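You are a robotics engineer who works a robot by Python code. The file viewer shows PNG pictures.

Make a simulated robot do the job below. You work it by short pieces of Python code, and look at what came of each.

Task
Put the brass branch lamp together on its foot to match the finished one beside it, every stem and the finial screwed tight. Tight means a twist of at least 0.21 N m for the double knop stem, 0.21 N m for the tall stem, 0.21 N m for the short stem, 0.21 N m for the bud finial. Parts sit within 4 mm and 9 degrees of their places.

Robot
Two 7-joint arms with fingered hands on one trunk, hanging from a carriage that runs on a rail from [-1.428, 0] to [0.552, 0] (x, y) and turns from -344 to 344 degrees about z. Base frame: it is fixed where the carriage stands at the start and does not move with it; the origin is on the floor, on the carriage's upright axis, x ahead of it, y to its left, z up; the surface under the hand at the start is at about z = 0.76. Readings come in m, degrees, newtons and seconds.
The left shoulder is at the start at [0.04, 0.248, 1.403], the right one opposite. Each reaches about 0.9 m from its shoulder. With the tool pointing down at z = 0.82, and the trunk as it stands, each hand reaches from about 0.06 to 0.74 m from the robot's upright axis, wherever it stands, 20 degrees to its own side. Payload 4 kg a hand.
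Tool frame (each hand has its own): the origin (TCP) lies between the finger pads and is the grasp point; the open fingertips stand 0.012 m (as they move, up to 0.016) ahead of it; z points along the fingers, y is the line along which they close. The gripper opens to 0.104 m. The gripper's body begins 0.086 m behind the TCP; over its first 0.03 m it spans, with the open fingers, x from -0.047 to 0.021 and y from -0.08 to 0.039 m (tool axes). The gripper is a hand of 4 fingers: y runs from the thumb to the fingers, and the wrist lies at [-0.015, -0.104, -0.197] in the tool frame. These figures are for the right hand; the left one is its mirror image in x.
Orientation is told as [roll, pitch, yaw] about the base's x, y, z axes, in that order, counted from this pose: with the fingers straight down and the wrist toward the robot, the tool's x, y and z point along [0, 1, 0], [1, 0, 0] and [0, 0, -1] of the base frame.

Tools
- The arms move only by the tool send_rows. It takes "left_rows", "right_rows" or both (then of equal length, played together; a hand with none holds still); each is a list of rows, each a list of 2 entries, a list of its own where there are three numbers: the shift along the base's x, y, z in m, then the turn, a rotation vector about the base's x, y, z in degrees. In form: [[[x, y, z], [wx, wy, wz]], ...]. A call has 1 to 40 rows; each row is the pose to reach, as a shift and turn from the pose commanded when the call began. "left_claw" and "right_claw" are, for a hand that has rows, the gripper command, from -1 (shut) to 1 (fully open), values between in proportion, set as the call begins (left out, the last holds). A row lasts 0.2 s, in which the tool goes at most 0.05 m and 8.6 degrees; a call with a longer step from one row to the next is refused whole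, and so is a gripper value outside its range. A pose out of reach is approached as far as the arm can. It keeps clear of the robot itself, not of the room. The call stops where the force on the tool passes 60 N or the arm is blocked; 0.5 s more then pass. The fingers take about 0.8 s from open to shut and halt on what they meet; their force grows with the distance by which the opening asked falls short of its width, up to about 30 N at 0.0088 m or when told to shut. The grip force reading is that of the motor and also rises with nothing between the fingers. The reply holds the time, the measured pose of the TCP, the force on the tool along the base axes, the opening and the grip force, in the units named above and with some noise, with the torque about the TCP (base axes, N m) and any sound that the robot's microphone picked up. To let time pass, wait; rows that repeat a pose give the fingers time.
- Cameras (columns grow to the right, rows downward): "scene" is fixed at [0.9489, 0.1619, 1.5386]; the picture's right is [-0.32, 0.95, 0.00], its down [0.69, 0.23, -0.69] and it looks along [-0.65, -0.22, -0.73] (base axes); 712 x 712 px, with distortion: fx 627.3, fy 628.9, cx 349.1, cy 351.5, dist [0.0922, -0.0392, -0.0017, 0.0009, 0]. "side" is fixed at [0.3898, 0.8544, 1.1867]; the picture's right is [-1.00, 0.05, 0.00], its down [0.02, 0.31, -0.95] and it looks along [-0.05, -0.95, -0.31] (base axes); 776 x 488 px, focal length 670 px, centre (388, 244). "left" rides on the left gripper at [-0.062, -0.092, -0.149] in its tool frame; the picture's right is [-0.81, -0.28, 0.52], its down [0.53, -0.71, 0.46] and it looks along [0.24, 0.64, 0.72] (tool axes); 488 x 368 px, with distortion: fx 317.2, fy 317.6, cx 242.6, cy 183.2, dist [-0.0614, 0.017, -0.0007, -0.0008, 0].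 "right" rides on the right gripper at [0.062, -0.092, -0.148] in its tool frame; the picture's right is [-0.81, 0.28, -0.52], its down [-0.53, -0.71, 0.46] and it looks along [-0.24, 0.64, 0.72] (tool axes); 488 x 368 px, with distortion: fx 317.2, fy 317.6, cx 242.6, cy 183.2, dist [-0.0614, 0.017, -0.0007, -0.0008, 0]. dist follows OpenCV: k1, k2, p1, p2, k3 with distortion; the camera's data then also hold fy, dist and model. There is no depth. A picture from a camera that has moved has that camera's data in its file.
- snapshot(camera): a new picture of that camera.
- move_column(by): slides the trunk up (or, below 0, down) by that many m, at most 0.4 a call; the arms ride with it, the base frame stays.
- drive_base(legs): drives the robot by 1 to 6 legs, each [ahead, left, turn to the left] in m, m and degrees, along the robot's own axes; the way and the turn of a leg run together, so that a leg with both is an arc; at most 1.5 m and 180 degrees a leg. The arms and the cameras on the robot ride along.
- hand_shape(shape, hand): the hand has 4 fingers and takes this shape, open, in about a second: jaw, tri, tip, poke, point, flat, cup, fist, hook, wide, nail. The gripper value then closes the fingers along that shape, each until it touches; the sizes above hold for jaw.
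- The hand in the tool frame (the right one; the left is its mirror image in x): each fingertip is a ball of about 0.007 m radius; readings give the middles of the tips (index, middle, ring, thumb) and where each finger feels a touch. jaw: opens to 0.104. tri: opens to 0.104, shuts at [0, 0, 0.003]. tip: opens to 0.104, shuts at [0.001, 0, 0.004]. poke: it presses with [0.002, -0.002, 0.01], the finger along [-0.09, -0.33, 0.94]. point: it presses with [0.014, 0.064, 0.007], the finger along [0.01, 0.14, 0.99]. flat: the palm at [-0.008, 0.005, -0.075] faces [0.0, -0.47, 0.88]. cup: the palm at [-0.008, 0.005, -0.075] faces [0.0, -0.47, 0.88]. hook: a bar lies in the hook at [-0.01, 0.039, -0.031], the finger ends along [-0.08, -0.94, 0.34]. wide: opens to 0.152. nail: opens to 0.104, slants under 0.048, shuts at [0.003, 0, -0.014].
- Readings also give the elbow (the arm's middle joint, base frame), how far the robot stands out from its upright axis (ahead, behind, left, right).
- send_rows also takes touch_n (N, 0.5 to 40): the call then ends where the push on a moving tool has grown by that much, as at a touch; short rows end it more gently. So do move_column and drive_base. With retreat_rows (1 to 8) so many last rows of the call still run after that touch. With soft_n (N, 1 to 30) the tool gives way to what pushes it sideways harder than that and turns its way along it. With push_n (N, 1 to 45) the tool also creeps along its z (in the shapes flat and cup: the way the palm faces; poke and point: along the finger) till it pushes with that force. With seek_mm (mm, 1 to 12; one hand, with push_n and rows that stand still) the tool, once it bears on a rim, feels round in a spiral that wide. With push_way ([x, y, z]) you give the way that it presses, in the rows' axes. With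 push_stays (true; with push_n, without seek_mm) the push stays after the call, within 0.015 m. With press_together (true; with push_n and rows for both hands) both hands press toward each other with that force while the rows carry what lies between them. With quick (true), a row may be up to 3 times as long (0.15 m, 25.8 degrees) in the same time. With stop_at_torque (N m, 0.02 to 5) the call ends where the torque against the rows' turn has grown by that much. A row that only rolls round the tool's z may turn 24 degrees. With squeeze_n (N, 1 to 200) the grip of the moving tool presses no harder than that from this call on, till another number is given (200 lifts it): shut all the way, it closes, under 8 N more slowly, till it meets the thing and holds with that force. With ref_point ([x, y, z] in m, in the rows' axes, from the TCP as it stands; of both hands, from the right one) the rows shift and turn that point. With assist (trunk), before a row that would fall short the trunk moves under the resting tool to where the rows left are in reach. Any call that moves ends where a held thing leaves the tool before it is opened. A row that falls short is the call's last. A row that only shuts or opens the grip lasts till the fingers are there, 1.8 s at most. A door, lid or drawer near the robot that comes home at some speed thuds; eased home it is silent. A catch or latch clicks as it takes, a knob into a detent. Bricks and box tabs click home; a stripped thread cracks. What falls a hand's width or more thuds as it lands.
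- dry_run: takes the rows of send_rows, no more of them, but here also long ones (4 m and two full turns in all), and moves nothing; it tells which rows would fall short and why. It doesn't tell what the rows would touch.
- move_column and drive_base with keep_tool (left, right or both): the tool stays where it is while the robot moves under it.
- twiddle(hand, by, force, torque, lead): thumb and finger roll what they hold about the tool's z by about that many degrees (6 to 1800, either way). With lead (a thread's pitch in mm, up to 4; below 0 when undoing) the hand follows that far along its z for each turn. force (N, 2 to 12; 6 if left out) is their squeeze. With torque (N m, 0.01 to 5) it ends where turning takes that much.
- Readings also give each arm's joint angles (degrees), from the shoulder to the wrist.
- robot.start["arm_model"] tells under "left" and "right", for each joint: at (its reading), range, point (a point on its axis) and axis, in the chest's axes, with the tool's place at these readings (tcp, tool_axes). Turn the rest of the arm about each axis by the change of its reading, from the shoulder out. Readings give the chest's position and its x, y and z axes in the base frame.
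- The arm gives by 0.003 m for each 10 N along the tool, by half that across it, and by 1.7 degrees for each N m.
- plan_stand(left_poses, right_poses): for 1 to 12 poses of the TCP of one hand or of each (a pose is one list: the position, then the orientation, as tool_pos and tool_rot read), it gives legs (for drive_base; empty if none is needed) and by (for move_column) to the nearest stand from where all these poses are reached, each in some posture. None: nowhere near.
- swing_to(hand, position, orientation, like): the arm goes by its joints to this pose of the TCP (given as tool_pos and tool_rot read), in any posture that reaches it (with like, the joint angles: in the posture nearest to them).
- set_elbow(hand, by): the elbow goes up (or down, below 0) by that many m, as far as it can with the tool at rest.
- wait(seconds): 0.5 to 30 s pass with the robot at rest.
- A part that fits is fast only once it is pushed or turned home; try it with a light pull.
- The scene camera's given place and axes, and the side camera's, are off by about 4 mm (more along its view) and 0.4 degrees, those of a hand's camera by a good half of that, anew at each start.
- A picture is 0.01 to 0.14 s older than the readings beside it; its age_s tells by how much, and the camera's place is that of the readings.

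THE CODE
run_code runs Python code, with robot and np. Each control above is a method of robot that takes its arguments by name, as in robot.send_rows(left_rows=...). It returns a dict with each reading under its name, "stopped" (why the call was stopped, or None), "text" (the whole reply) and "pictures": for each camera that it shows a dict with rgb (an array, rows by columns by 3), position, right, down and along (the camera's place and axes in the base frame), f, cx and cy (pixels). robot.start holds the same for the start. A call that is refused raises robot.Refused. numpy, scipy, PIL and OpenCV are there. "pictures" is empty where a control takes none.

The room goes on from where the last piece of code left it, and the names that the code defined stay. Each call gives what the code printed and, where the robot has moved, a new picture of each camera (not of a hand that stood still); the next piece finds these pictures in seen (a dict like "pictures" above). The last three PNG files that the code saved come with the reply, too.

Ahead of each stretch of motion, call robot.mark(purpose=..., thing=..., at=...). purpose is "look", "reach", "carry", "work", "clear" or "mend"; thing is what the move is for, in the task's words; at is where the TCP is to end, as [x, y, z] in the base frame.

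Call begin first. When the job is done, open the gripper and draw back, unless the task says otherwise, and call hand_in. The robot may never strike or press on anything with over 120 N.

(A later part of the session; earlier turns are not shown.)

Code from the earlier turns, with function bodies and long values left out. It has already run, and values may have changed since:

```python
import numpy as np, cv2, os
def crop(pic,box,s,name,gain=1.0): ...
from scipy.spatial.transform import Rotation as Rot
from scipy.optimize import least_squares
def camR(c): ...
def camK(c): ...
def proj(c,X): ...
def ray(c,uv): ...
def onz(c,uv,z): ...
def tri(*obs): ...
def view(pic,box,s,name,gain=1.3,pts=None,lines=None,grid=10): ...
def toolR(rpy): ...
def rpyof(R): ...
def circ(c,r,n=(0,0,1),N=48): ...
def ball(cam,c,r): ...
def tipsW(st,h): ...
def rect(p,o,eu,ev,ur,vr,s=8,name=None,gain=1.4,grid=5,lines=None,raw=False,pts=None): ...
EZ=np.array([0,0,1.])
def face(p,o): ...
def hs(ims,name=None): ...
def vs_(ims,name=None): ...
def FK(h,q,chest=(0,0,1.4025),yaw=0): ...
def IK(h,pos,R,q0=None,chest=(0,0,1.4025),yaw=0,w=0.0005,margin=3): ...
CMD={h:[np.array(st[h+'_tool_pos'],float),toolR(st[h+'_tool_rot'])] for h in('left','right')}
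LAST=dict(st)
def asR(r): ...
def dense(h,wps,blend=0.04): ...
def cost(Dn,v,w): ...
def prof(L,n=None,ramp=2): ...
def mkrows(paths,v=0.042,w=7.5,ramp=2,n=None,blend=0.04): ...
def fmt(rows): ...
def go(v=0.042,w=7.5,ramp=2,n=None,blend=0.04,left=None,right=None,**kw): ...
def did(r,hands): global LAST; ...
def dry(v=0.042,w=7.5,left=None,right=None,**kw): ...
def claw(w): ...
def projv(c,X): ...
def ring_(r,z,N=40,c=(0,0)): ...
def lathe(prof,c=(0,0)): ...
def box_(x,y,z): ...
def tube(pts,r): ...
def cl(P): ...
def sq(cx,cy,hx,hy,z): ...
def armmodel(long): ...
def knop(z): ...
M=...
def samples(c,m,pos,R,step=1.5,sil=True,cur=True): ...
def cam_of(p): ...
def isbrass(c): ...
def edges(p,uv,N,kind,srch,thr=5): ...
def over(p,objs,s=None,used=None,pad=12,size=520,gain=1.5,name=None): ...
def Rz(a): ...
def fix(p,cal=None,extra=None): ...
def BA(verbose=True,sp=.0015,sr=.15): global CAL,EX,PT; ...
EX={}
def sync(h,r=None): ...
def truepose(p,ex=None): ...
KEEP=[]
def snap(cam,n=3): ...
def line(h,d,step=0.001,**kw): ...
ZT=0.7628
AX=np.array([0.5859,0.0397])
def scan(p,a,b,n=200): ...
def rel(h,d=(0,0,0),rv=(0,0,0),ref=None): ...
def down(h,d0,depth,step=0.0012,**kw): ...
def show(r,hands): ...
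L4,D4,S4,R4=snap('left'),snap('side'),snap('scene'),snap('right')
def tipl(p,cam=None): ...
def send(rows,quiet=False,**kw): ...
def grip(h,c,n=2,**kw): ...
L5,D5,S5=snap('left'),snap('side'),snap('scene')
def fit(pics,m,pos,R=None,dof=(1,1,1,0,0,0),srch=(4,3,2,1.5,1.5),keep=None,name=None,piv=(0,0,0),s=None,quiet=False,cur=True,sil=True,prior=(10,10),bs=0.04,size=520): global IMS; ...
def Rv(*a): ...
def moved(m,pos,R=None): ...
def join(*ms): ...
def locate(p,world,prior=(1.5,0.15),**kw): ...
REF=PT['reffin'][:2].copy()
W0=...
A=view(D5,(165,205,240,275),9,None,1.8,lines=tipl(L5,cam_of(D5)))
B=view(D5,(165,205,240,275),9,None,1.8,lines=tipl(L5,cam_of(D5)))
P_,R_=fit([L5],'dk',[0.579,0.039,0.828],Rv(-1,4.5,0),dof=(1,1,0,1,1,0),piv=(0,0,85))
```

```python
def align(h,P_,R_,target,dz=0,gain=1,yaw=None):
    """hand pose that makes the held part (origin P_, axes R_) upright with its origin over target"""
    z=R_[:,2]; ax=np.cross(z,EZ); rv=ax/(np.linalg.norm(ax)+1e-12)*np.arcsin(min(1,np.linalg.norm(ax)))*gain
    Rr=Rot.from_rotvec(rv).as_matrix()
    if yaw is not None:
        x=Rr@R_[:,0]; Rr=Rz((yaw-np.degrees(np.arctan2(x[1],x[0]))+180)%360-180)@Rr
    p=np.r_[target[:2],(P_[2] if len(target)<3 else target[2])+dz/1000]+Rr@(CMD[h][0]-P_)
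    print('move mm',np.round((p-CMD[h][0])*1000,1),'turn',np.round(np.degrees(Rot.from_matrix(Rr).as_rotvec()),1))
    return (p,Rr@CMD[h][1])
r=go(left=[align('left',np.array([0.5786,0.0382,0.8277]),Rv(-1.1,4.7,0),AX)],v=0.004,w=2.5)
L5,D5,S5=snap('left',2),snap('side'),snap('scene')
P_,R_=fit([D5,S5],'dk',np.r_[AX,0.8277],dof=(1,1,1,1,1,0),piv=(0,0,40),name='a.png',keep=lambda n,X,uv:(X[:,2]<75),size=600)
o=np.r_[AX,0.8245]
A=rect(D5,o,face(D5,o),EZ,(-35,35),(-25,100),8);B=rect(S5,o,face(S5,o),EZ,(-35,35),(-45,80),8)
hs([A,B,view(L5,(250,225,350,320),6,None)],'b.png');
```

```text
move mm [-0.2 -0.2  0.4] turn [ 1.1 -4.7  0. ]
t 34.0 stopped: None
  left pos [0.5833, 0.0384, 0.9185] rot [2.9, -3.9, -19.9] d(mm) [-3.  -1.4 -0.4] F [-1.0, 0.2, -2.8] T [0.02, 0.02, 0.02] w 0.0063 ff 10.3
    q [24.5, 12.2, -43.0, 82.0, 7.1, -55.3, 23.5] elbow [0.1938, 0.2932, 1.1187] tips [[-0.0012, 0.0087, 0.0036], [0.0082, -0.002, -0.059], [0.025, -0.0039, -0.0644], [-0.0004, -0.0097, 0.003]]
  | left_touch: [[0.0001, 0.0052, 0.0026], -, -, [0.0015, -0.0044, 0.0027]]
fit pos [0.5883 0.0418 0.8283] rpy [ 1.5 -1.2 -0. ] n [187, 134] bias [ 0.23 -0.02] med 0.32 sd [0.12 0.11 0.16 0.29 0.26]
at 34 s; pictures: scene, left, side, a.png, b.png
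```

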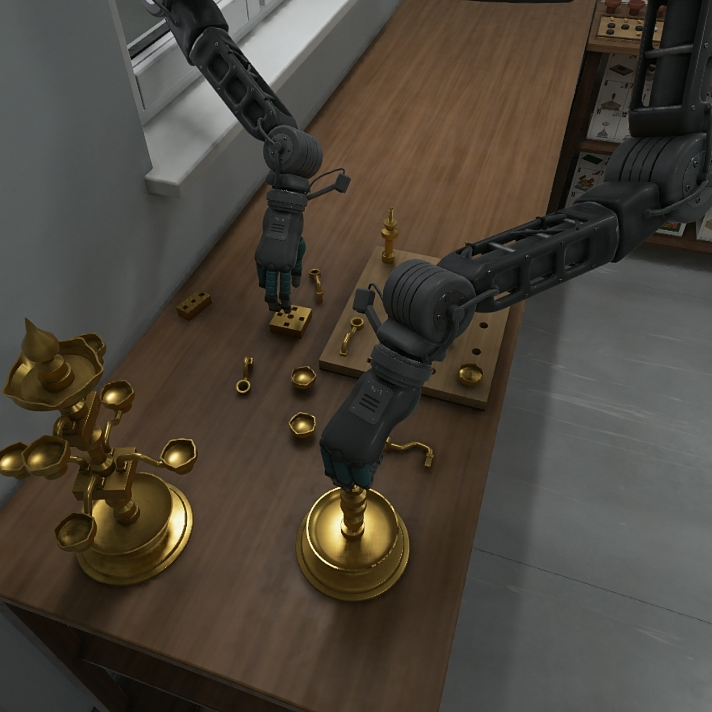

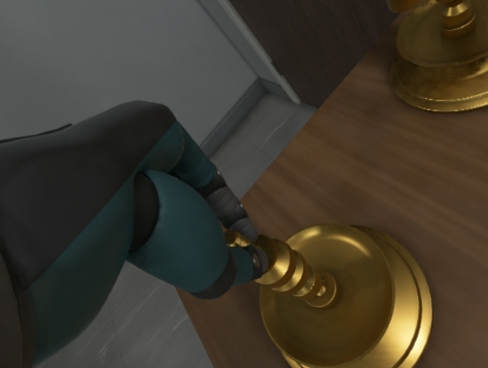

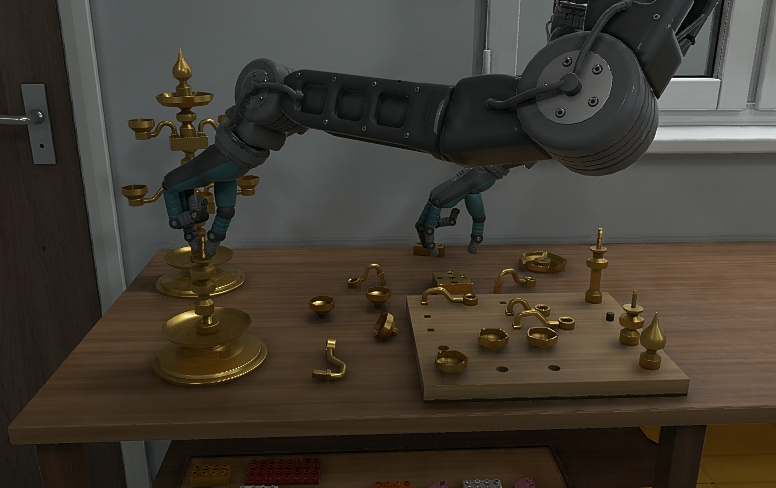

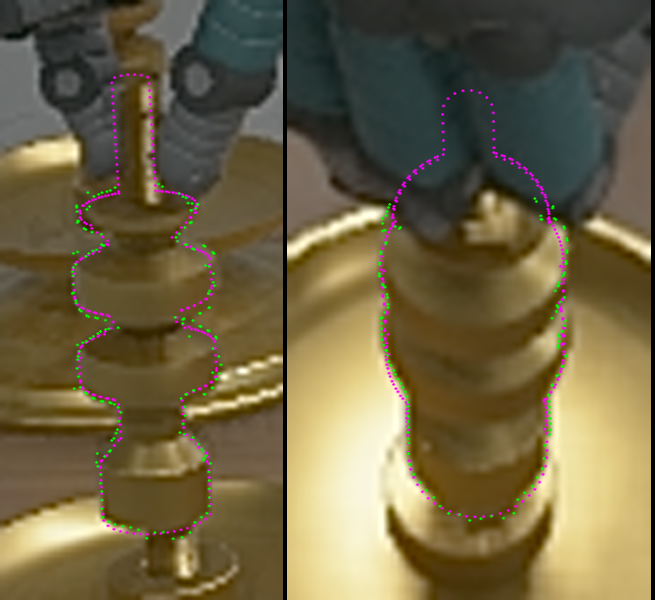

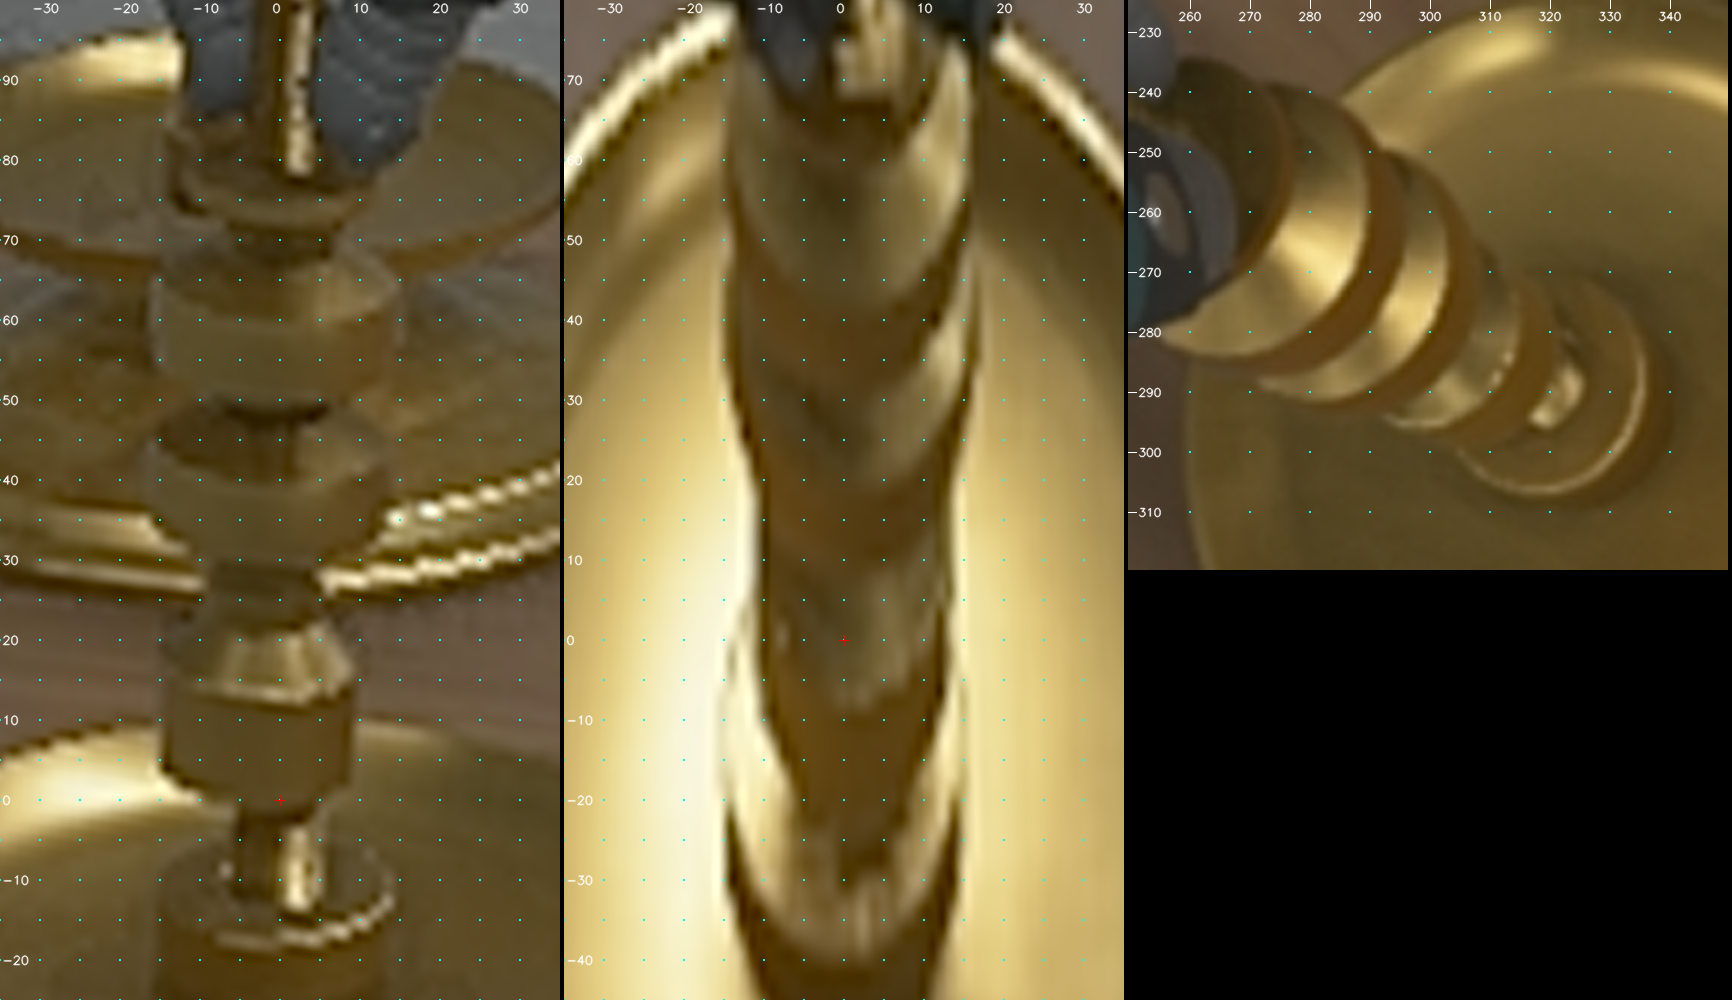

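```python
Ls=[p for p in KEEP if p['name']=='left']
A=view(Ls[-2],(210,200,345,315),6,None);B=view(Ls[-1],(210,200,345,315),6,None);hs([A,B],'a.png')
locate(L5,W0,prior=(10,3),size=700,srch=(8,6,4,3,2,1.5))
fit([L5],'dk',P_,R_,dof=(1,1,0,1,1,0),piv=(0,0,85));
```

```text
hand true-cmd mm [-5.1 -0.8 -1.4] true-read [-2.   0.6 -1. ] rot [ 0.18 -0.88 -0.37]
fit pos [0.5873 0.0412 0.8285] rpy [ 1.3 -4.1 -0. ] n [228] bias [-0.24] med 0.3 sd [0.22 0.11 0.13 0.22]
at 34 s; pictures: a.png
```

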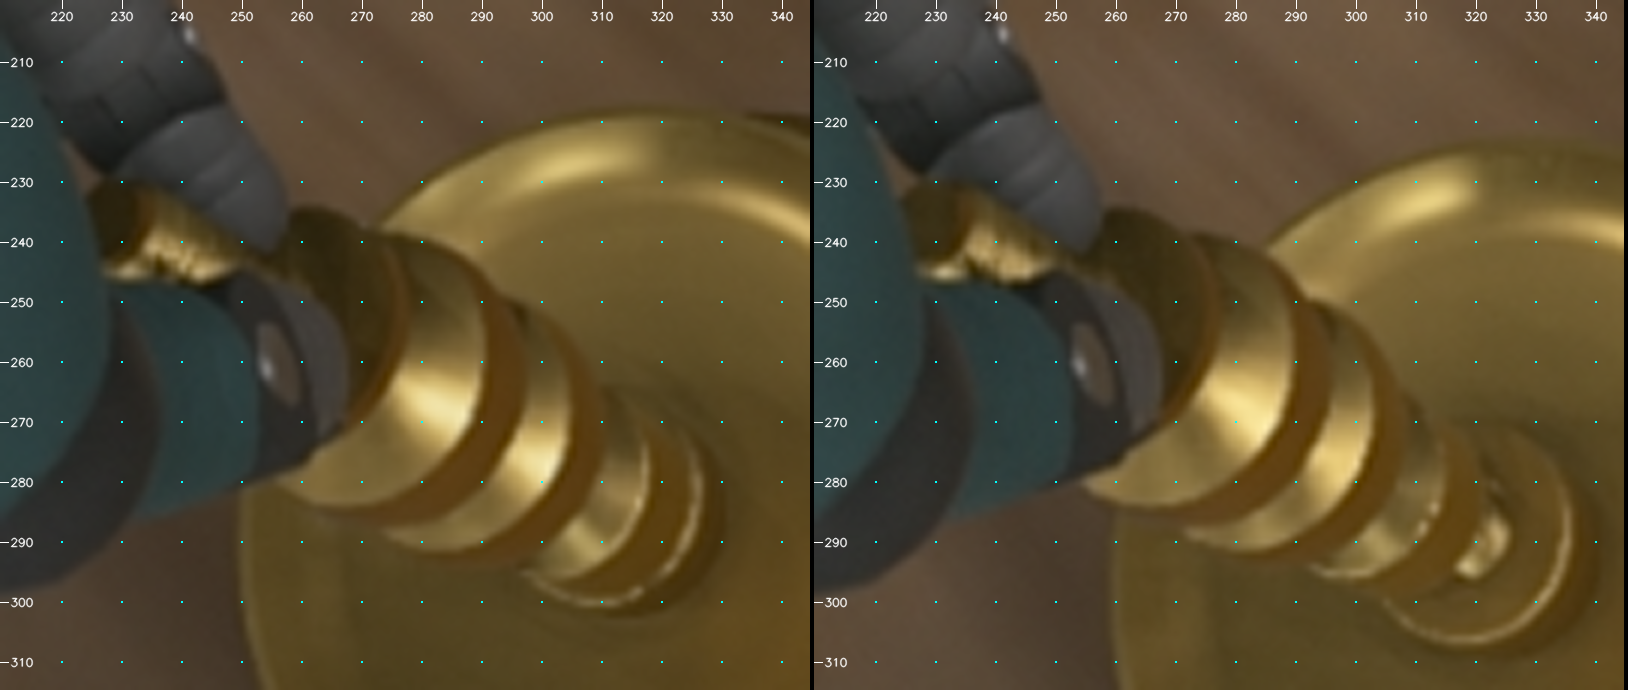

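```python
def stemlook(m,z,n=2,show_=True,cams=('side','scene'),zmax=75):
    global D5,S5,P_,R_
    D5,S5=snap('side',n),snap('scene',n)
    P_,R_=fit([D5,S5],m,np.r_[AX,z],dof=(1,1,1,1,1,0),piv=(0,0,30),keep=lambda n,X,uv:(X[:,2]<zmax),size=600)
    print('off axis mm',np.round((P_[:2]-AX)*1000,1))
    o=np.r_[AX,z]
    if show_: hs(IMS+[rect(D5,o,face(D5,o),EZ,(-30,30),(-25,75),7),rect(S5,o,face(S5,o),EZ,(-30,30),(-45,55),7)],'a.png')
r=go(left=[align('left',P_,R_,AX+[.0003,.0003],dz=-1,gain=.5)],v=0.004,w=2.5)
stemlook('dk',0.8272)
```

```text
move mm [-1.2 -0.6 -1. ] turn [-0.7  0.6  0. ]
t 34.8 stopped: None
  left pos [0.5823, 0.0391, 0.9176] rot [1.9, -3.7, -20.0] d(mm) [-2.8 -0.  -0.3] F [-0.4, 0.3, -3.4] T [0.01, -0.02, 0.0] w 0.0063 ff 9.9
    q [24.3, 12.3, -42.7, 81.9, 8.3, -54.8, 23.2] elbow [0.1935, 0.2968, 1.1173] tips [[-0.0012, 0.0087, 0.0036], [0.0082, -0.002, -0.059], [0.025, -0.0039, -0.0644], [-0.0004, -0.0097, 0.003]]
  | left_touch: [[0.0004, 0.0053, 0.0038], -, -, [0.001, -0.0038, 0.0029]]
fit pos [0.5842 0.0405 0.8275] rpy [0.9 0.4 0. ] n [183, 127] bias [0.13 0.04] med 0.28 sd [0.12 0.11 0.15 0.25 0.26]
off axis mm [-1.7  0.8]
at 35 s; pictures: scene, side, a.png
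```

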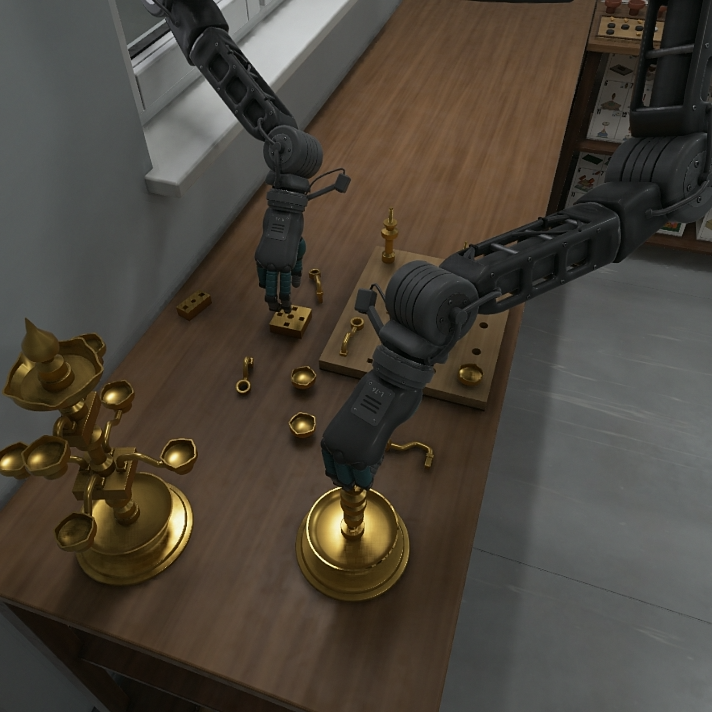

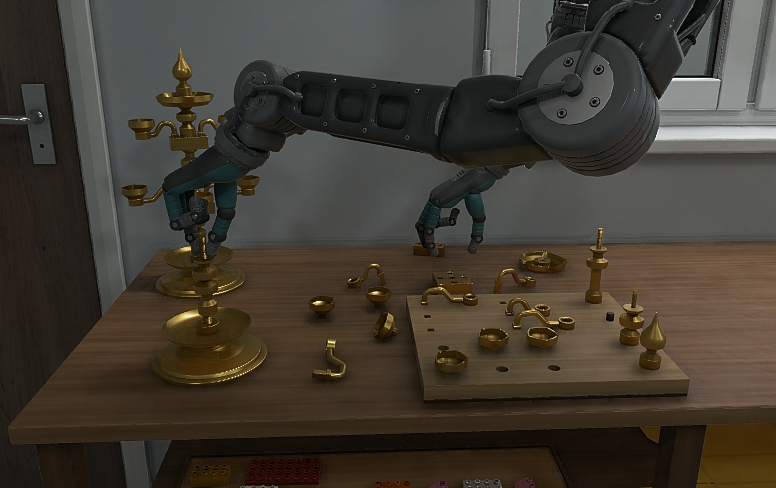

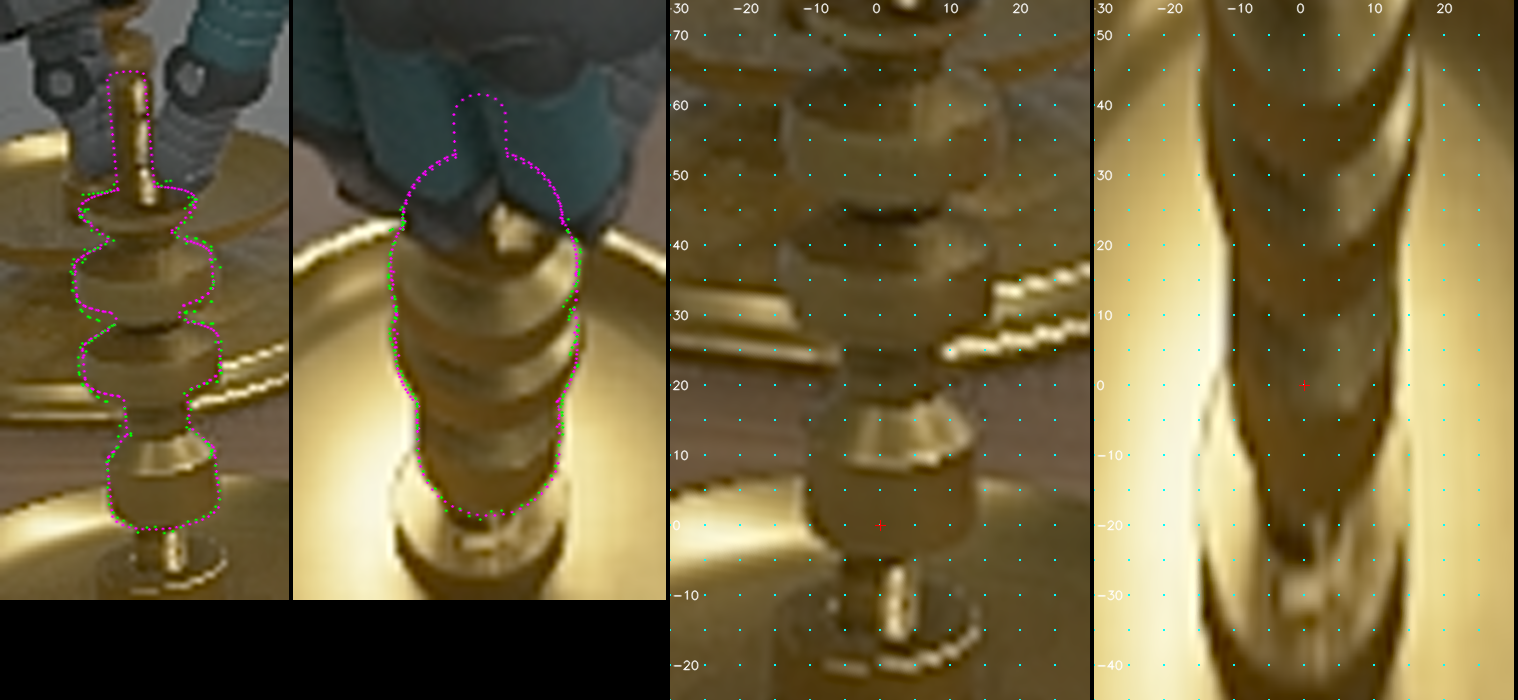

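```python
r=down('left',(1.2,-0.6),8,0.001,touch_n=2.0)
stemlook('dk',0.8235)
```

```text
t 36.7 stopped: stopped in row 7 (left hand): the force on the tool changed by as much as was asked; the commanded pose now lies on the row's line, as far along as the tool got
  left pos [0.5837, 0.0381, 0.9149] rot [1.9, -3.7, -20.0] d(mm) [-2.6 -0.4 -0.2] F [-0.7, -0.3, -1.5] T [0.0, 0.04, 0.04] w 0.0066 ff 10.6
    q [24.3, 12.1, -42.7, 81.3, 8.1, -54.4, 23.2] elbow [0.1943, 0.2956, 1.1209] tips [[-0.0012, 0.0087, 0.0036], [0.0082, -0.002, -0.059], [0.025, -0.0039, -0.0644], [-0.0004, -0.0097, 0.003]]
  | left_touch: [[0.0001, 0.0049, 0.004], -, -, [0.0004, -0.0043, 0.0029]]
fit pos [0.5839 0.0364 0.8236] rpy [-1.5  1.  -0. ] n [189, 127] bias [0.37 0.01] med 0.27 sd [0.12 0.1  0.15 0.24 0.28]
off axis mm [-2.  -3.3]
at 37 s; pictures: scene, left, side, a.png
```

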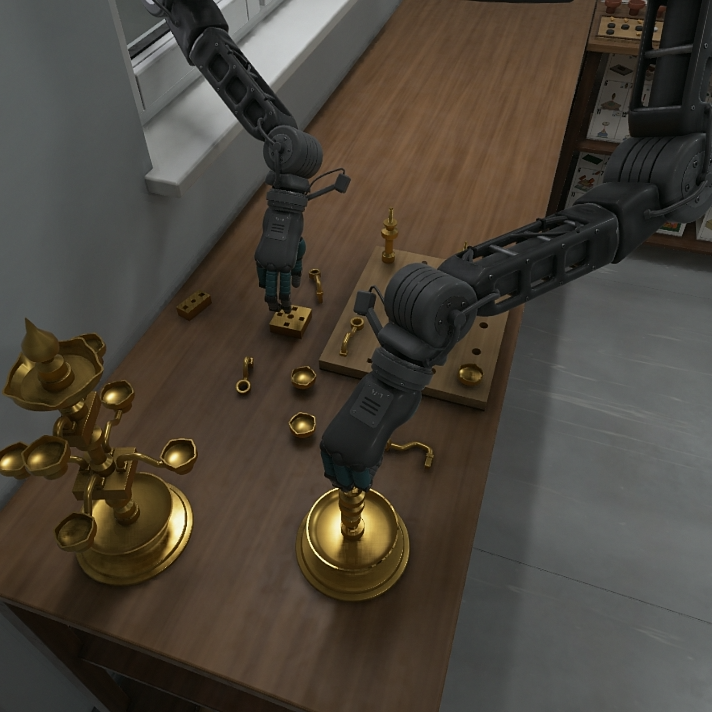

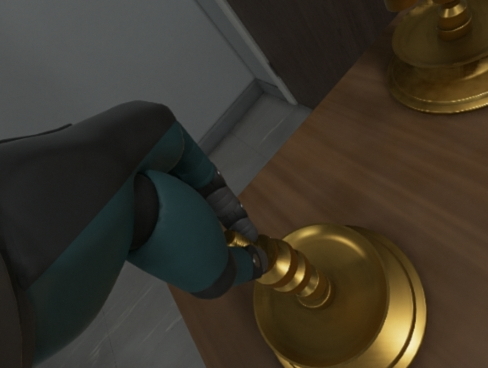

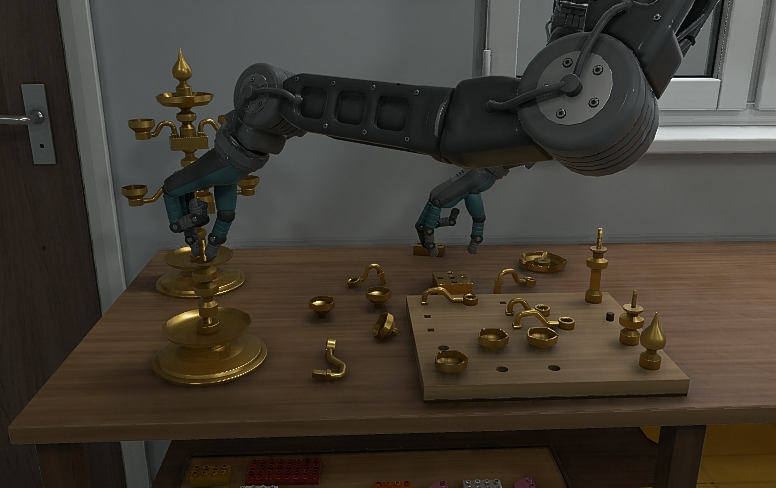

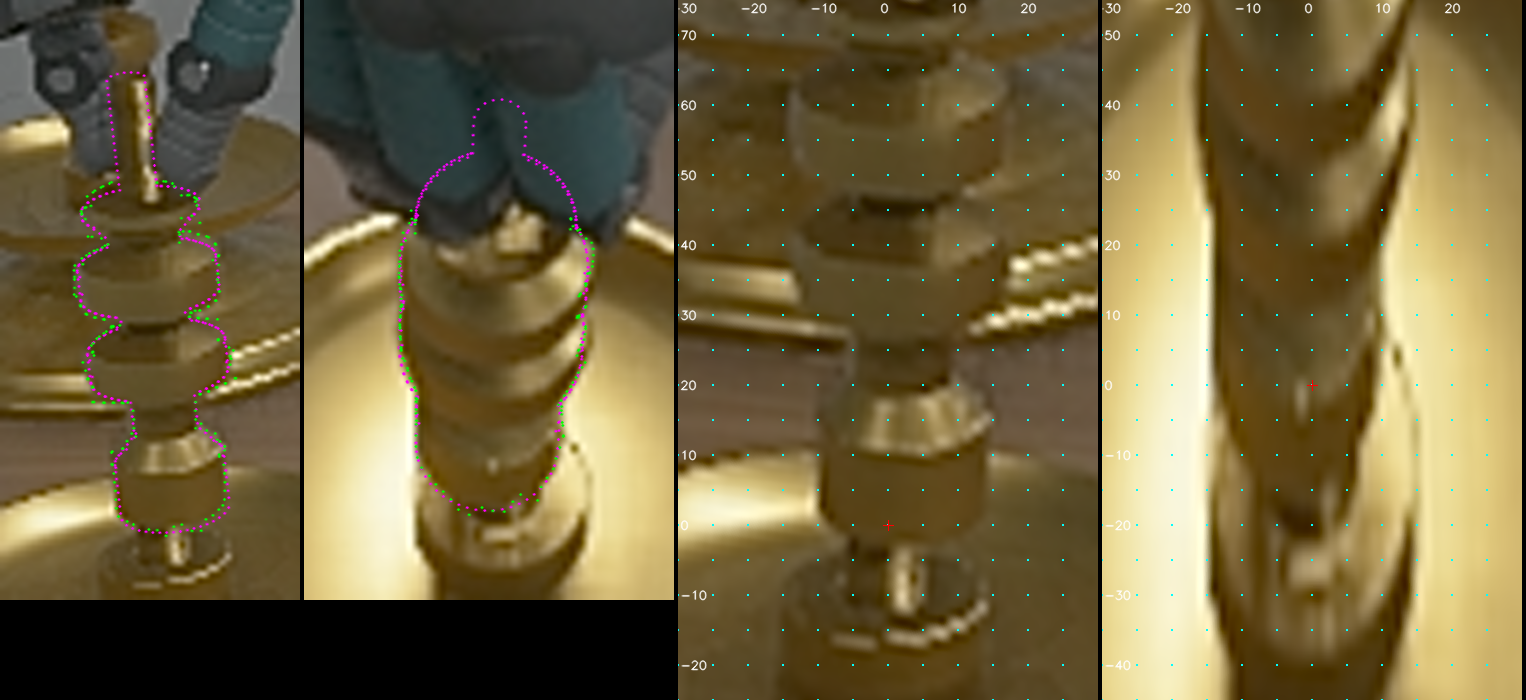

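```python
def hold(h,d=(0,0,0),n=5,m=2,**kw):
    d=np.array(d,float)/1000; rows=np.zeros((m+n,6)); rows[:m,:3]=np.outer(np.arange(1,m+1)/m,d); rows[m:,:3]=d
    return send({h:rows},**kw)
robot.mark(purpose='mend',thing='double knop stem',at=[0.586,0.04,0.917])
r=hold('left',(0.3,0.3,2.0),n=10)
stemlook('dk',0.8255,show_=False); a=hs(IMS)
La=snap('left',1)
r=robot.wait(seconds=0.6)
stemlook('dk',0.8255,show_=False); 
Lb=snap('left',1)
hs([a,hs(IMS)],'a.png')
hs([view(La,(250,225,345,315),6,None),view(Lb,(250,225,345,315),6,None)],'b.png');
```

```text
t 39.2 stopped: None
  left pos [0.5841, 0.0383, 0.9162] rot [1.9, -3.7, -20.0] d(mm) [-2.5 -0.5 -0.9] F [-0.1, 0.5, -3.3] T [-0.03, 0.03, -0.02] w 0.0066 ff 10.3
    q [24.4, 12.2, -42.7, 81.5, 8.2, -54.6, 23.1] elbow [0.1943, 0.2956, 1.1209] tips [[-0.0012, 0.0087, 0.0036], [0.0082, -0.002, -0.059], [0.025, -0.0039, -0.0644], [-0.0004, -0.0097, 0.003]]
  | left_mean force: [0.16, 0.01, -3.0]
  | left_touch: [[0.0004, 0.0052, 0.0039], -, -, [0.0002, -0.0038, 0.0027]]
  | right_mean force: [-0.11, 0.0, -0.12]
fit pos [0.585  0.0388 0.8261] rpy [-0.2  0.5 -0. ] n [189, 118] bias [ 0.13 -0.05] med 0.26 sd [0.11 0.1  0.16 0.27 0.27]
off axis mm [-0.9 -0.9]
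fit pos [0.5851 0.0388 0.8258] rpy [-0.2  0.4 -0. ] n [187, 120] bias [ 0.11 -0.03] med 0.29 sd [0.11 0.1  0.16 0.28 0.27]
off axis mm [-0.8 -0.9]
at 40 s; pictures: scene, side, a.png, b.png
```

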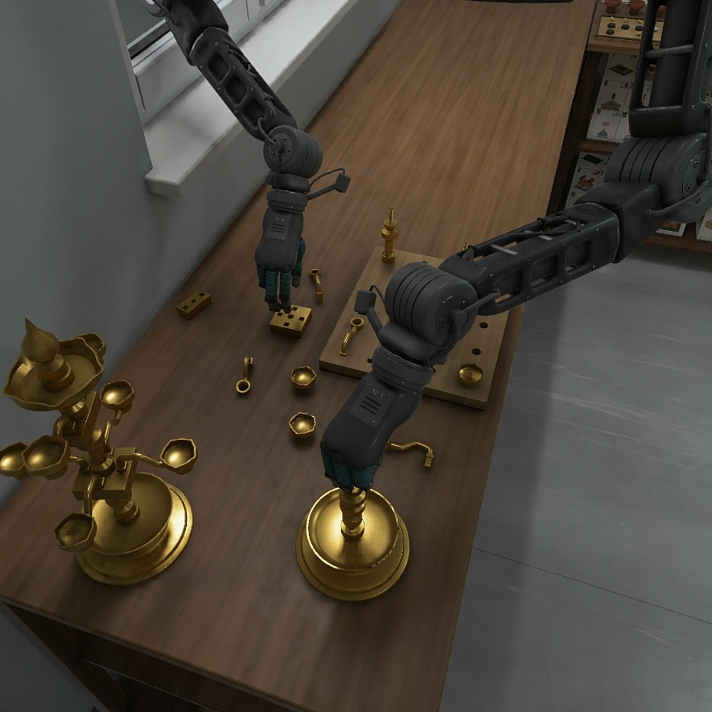

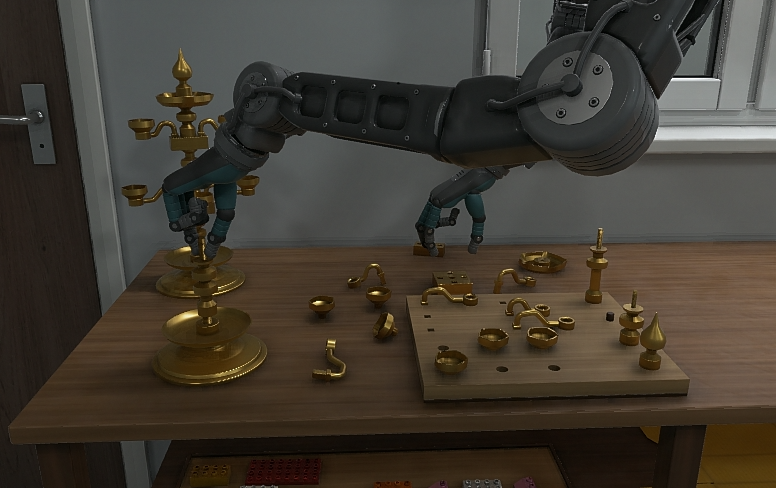

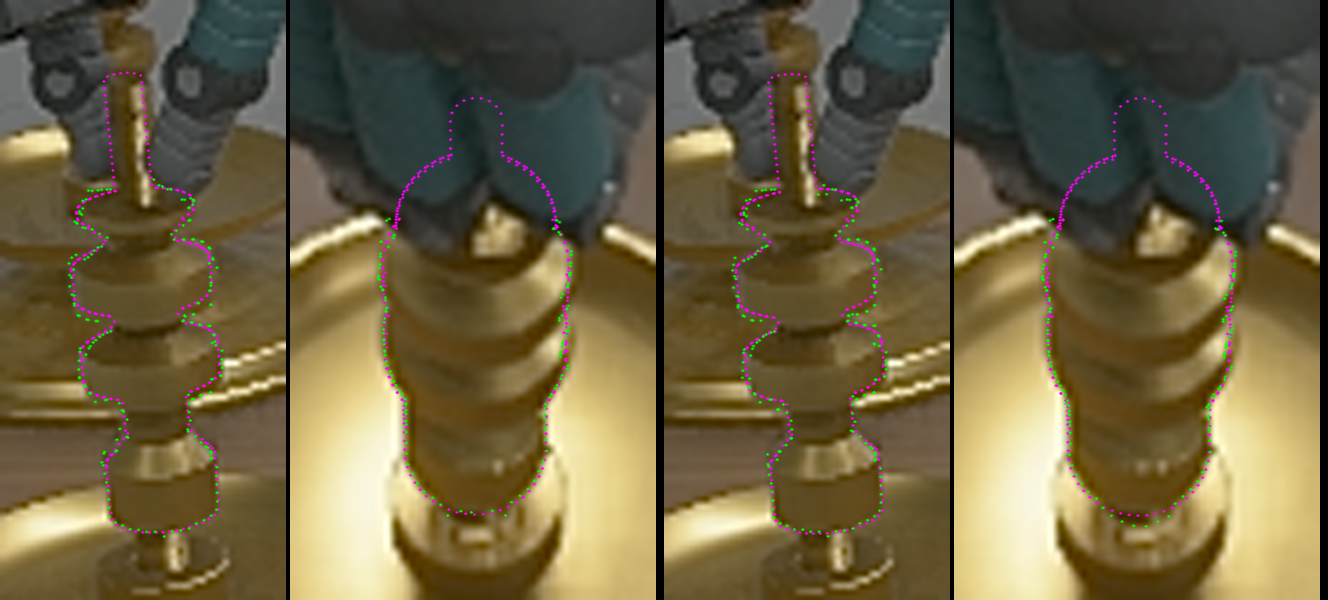

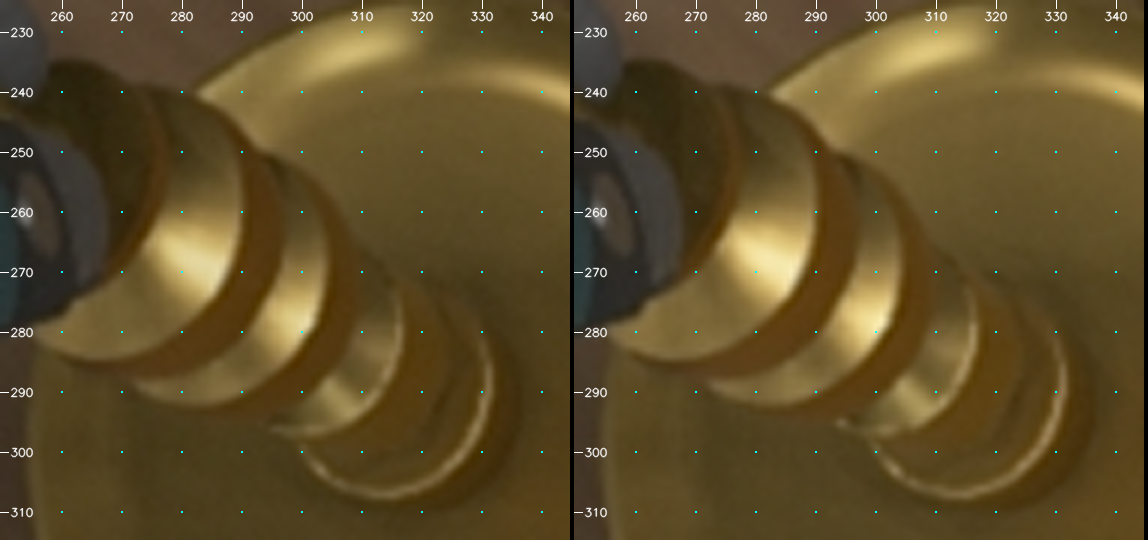

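```python
def ease(h,d0,depth,m=3,step=0.0008,z0=0,**kw):
    n=int(np.ceil(depth/1000/step)); rows=np.zeros((m+n,6)); s=prof(1,m,1)
    rows[:m,:3]=np.outer(s,[d0[0]/1000,d0[1]/1000,-z0/1000]); rows[m:,:2]=np.array(d0[:2])/1000; rows[m:,2]=-z0/1000-np.arange(1,n+1)/n*depth/1000
    return send({h:rows},**kw)
robot.mark(purpose='carry',thing='double knop stem',at=[0.587,0.04,0.911])
r=ease('left',(0.8,0.8),9,touch_n=3.0)
stemlook('dk',0.822)
```

```text
t 43.5 stopped: stopped in row 15 (left hand): the force on the tool changed by as much as was asked; the commanded pose now lies on the row's line, as far along as the tool got
  left pos [0.5845, 0.0379, 0.9099] rot [1.9, -3.7, -20.0] d(mm) [-2.9 -1.7 -0.2] F [1.1, -0.2, -1.0] T [-0.01, 0.02, 0.01] w 0.0068 ff 10.3
    q [24.4, 11.8, -42.7, 80.2, 8.0, -53.6, 23.1] elbow [0.1904, 0.2945, 1.1202] tips [[-0.0012, 0.0087, 0.0036], [0.0082, -0.002, -0.059], [0.025, -0.0039, -0.0644], [0.0011, -0.0093, 0.0024]]
  | left_touch: [[-0.0001, 0.0053, 0.0023], -, -, [0.0006, -0.0036, 0.0028]]
fit pos [0.5864 0.0396 0.8188] rpy [0.6 0.1 0. ] n [188, 122] bias [ 0.12 -0.04] med 0.26 sd [0.11 0.11 0.16 0.28 0.25]
off axis mm [ 0.5 -0.1]
at 44 s; pictures: scene, left, side, a.png
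```

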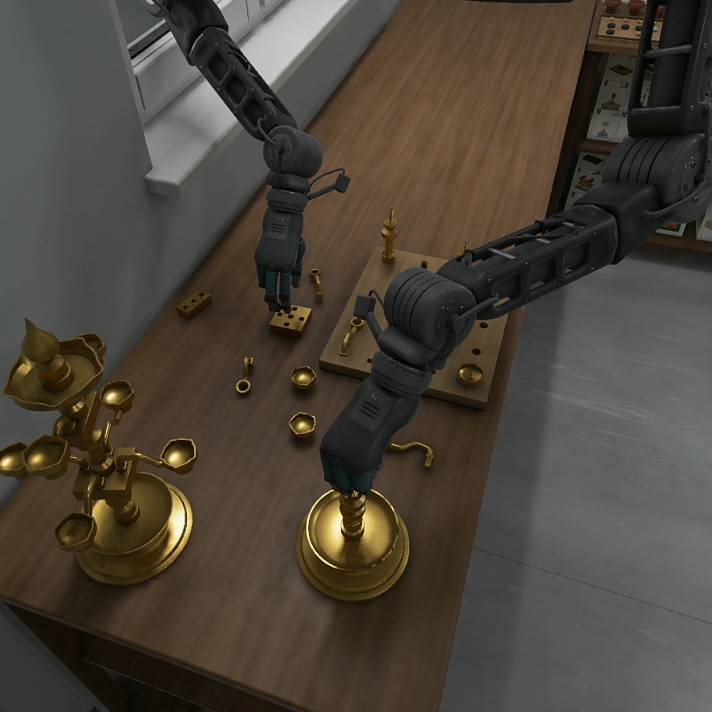

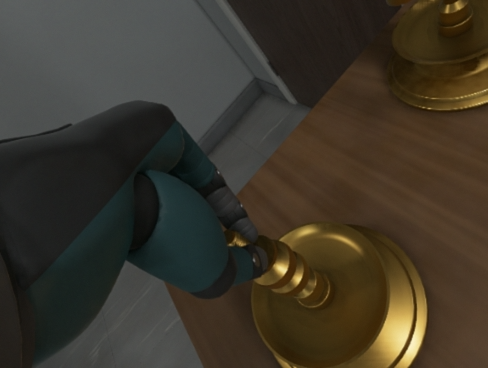

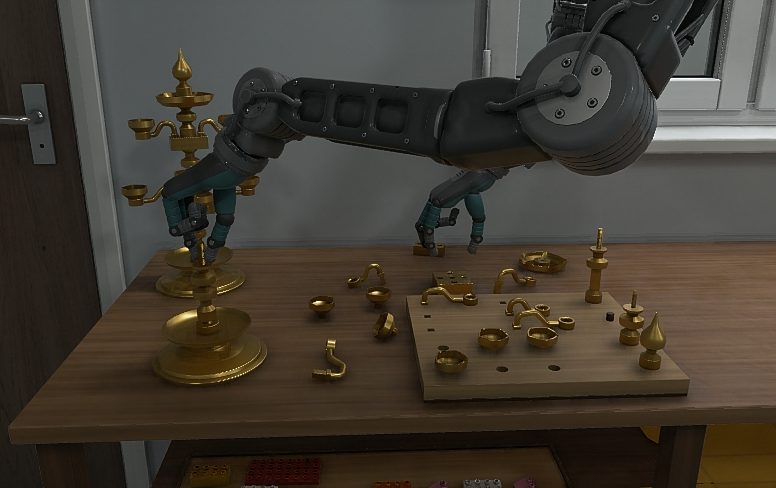

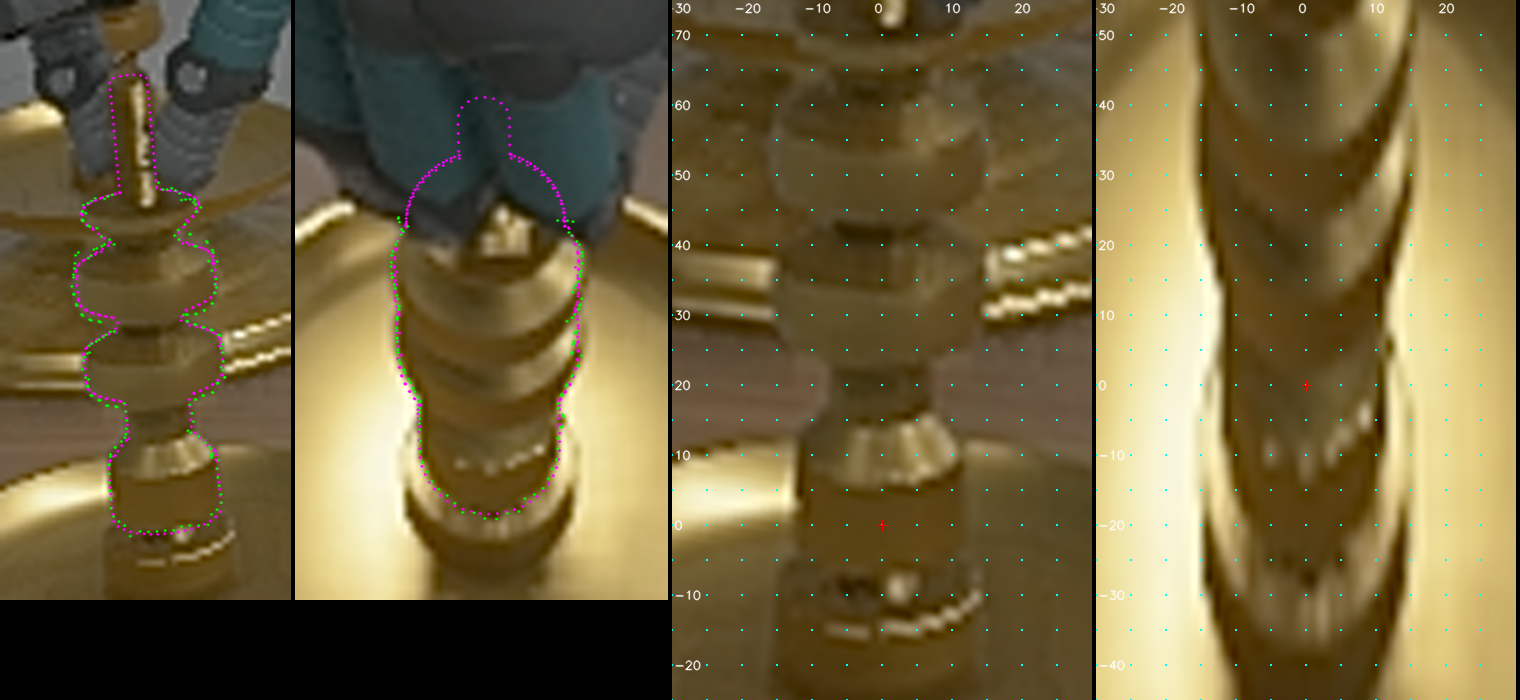

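```python
def tw(h,**kw):
    r=robot.twiddle(hand=h,**kw); z0=LAST[h+'_tool_pos']; did(r,[h]); 
    CMD[h][0]=CMD[h][0]+CMD[h][1][:,2]*((np.array(r[h+'_tool_pos'])-z0)@CMD[h][1][:,2]); return r
robot.mark(purpose='work',thing='double knop stem',at=[0.587,0.04,0.905])
r=tw('left',by=540,force=6,lead=1.5)
stemlook('dk',0.816)
```

```text
t 67.9 stopped: None
  left pos [0.5847, 0.0384, 0.9092] rot [1.9, -3.8, -20.0] d(mm) [-2.7 -1.2 -0.9] F [0.2, 0.0, 0.6] T [-0.03, 0.03, 0.03] w 0.0159 ff 0.1
    q [24.3, 11.9, -42.7, 80.2, 8.0, -53.4, 23.1] elbow [0.1948, 0.2963, 1.1215] tips [[-0.0015, 0.014, 0.0043], [0.0075, -0.0026, -0.0509], [0.0252, -0.0057, -0.0587], [-0.0013, -0.0128, 0.0025]]
  | fingers rolled: 553.0
  | strokes: 12
fit pos [0.5863 0.0397 0.8182] rpy [0.8 0.5 0. ] n [196, 106] bias [ 0.3  -0.12] med 0.26 sd [0.11 0.11 0.15 0.29 0.26]
off axis mm [0.4 0. ]
at 68 s; pictures: scene, left, side, a.png
```

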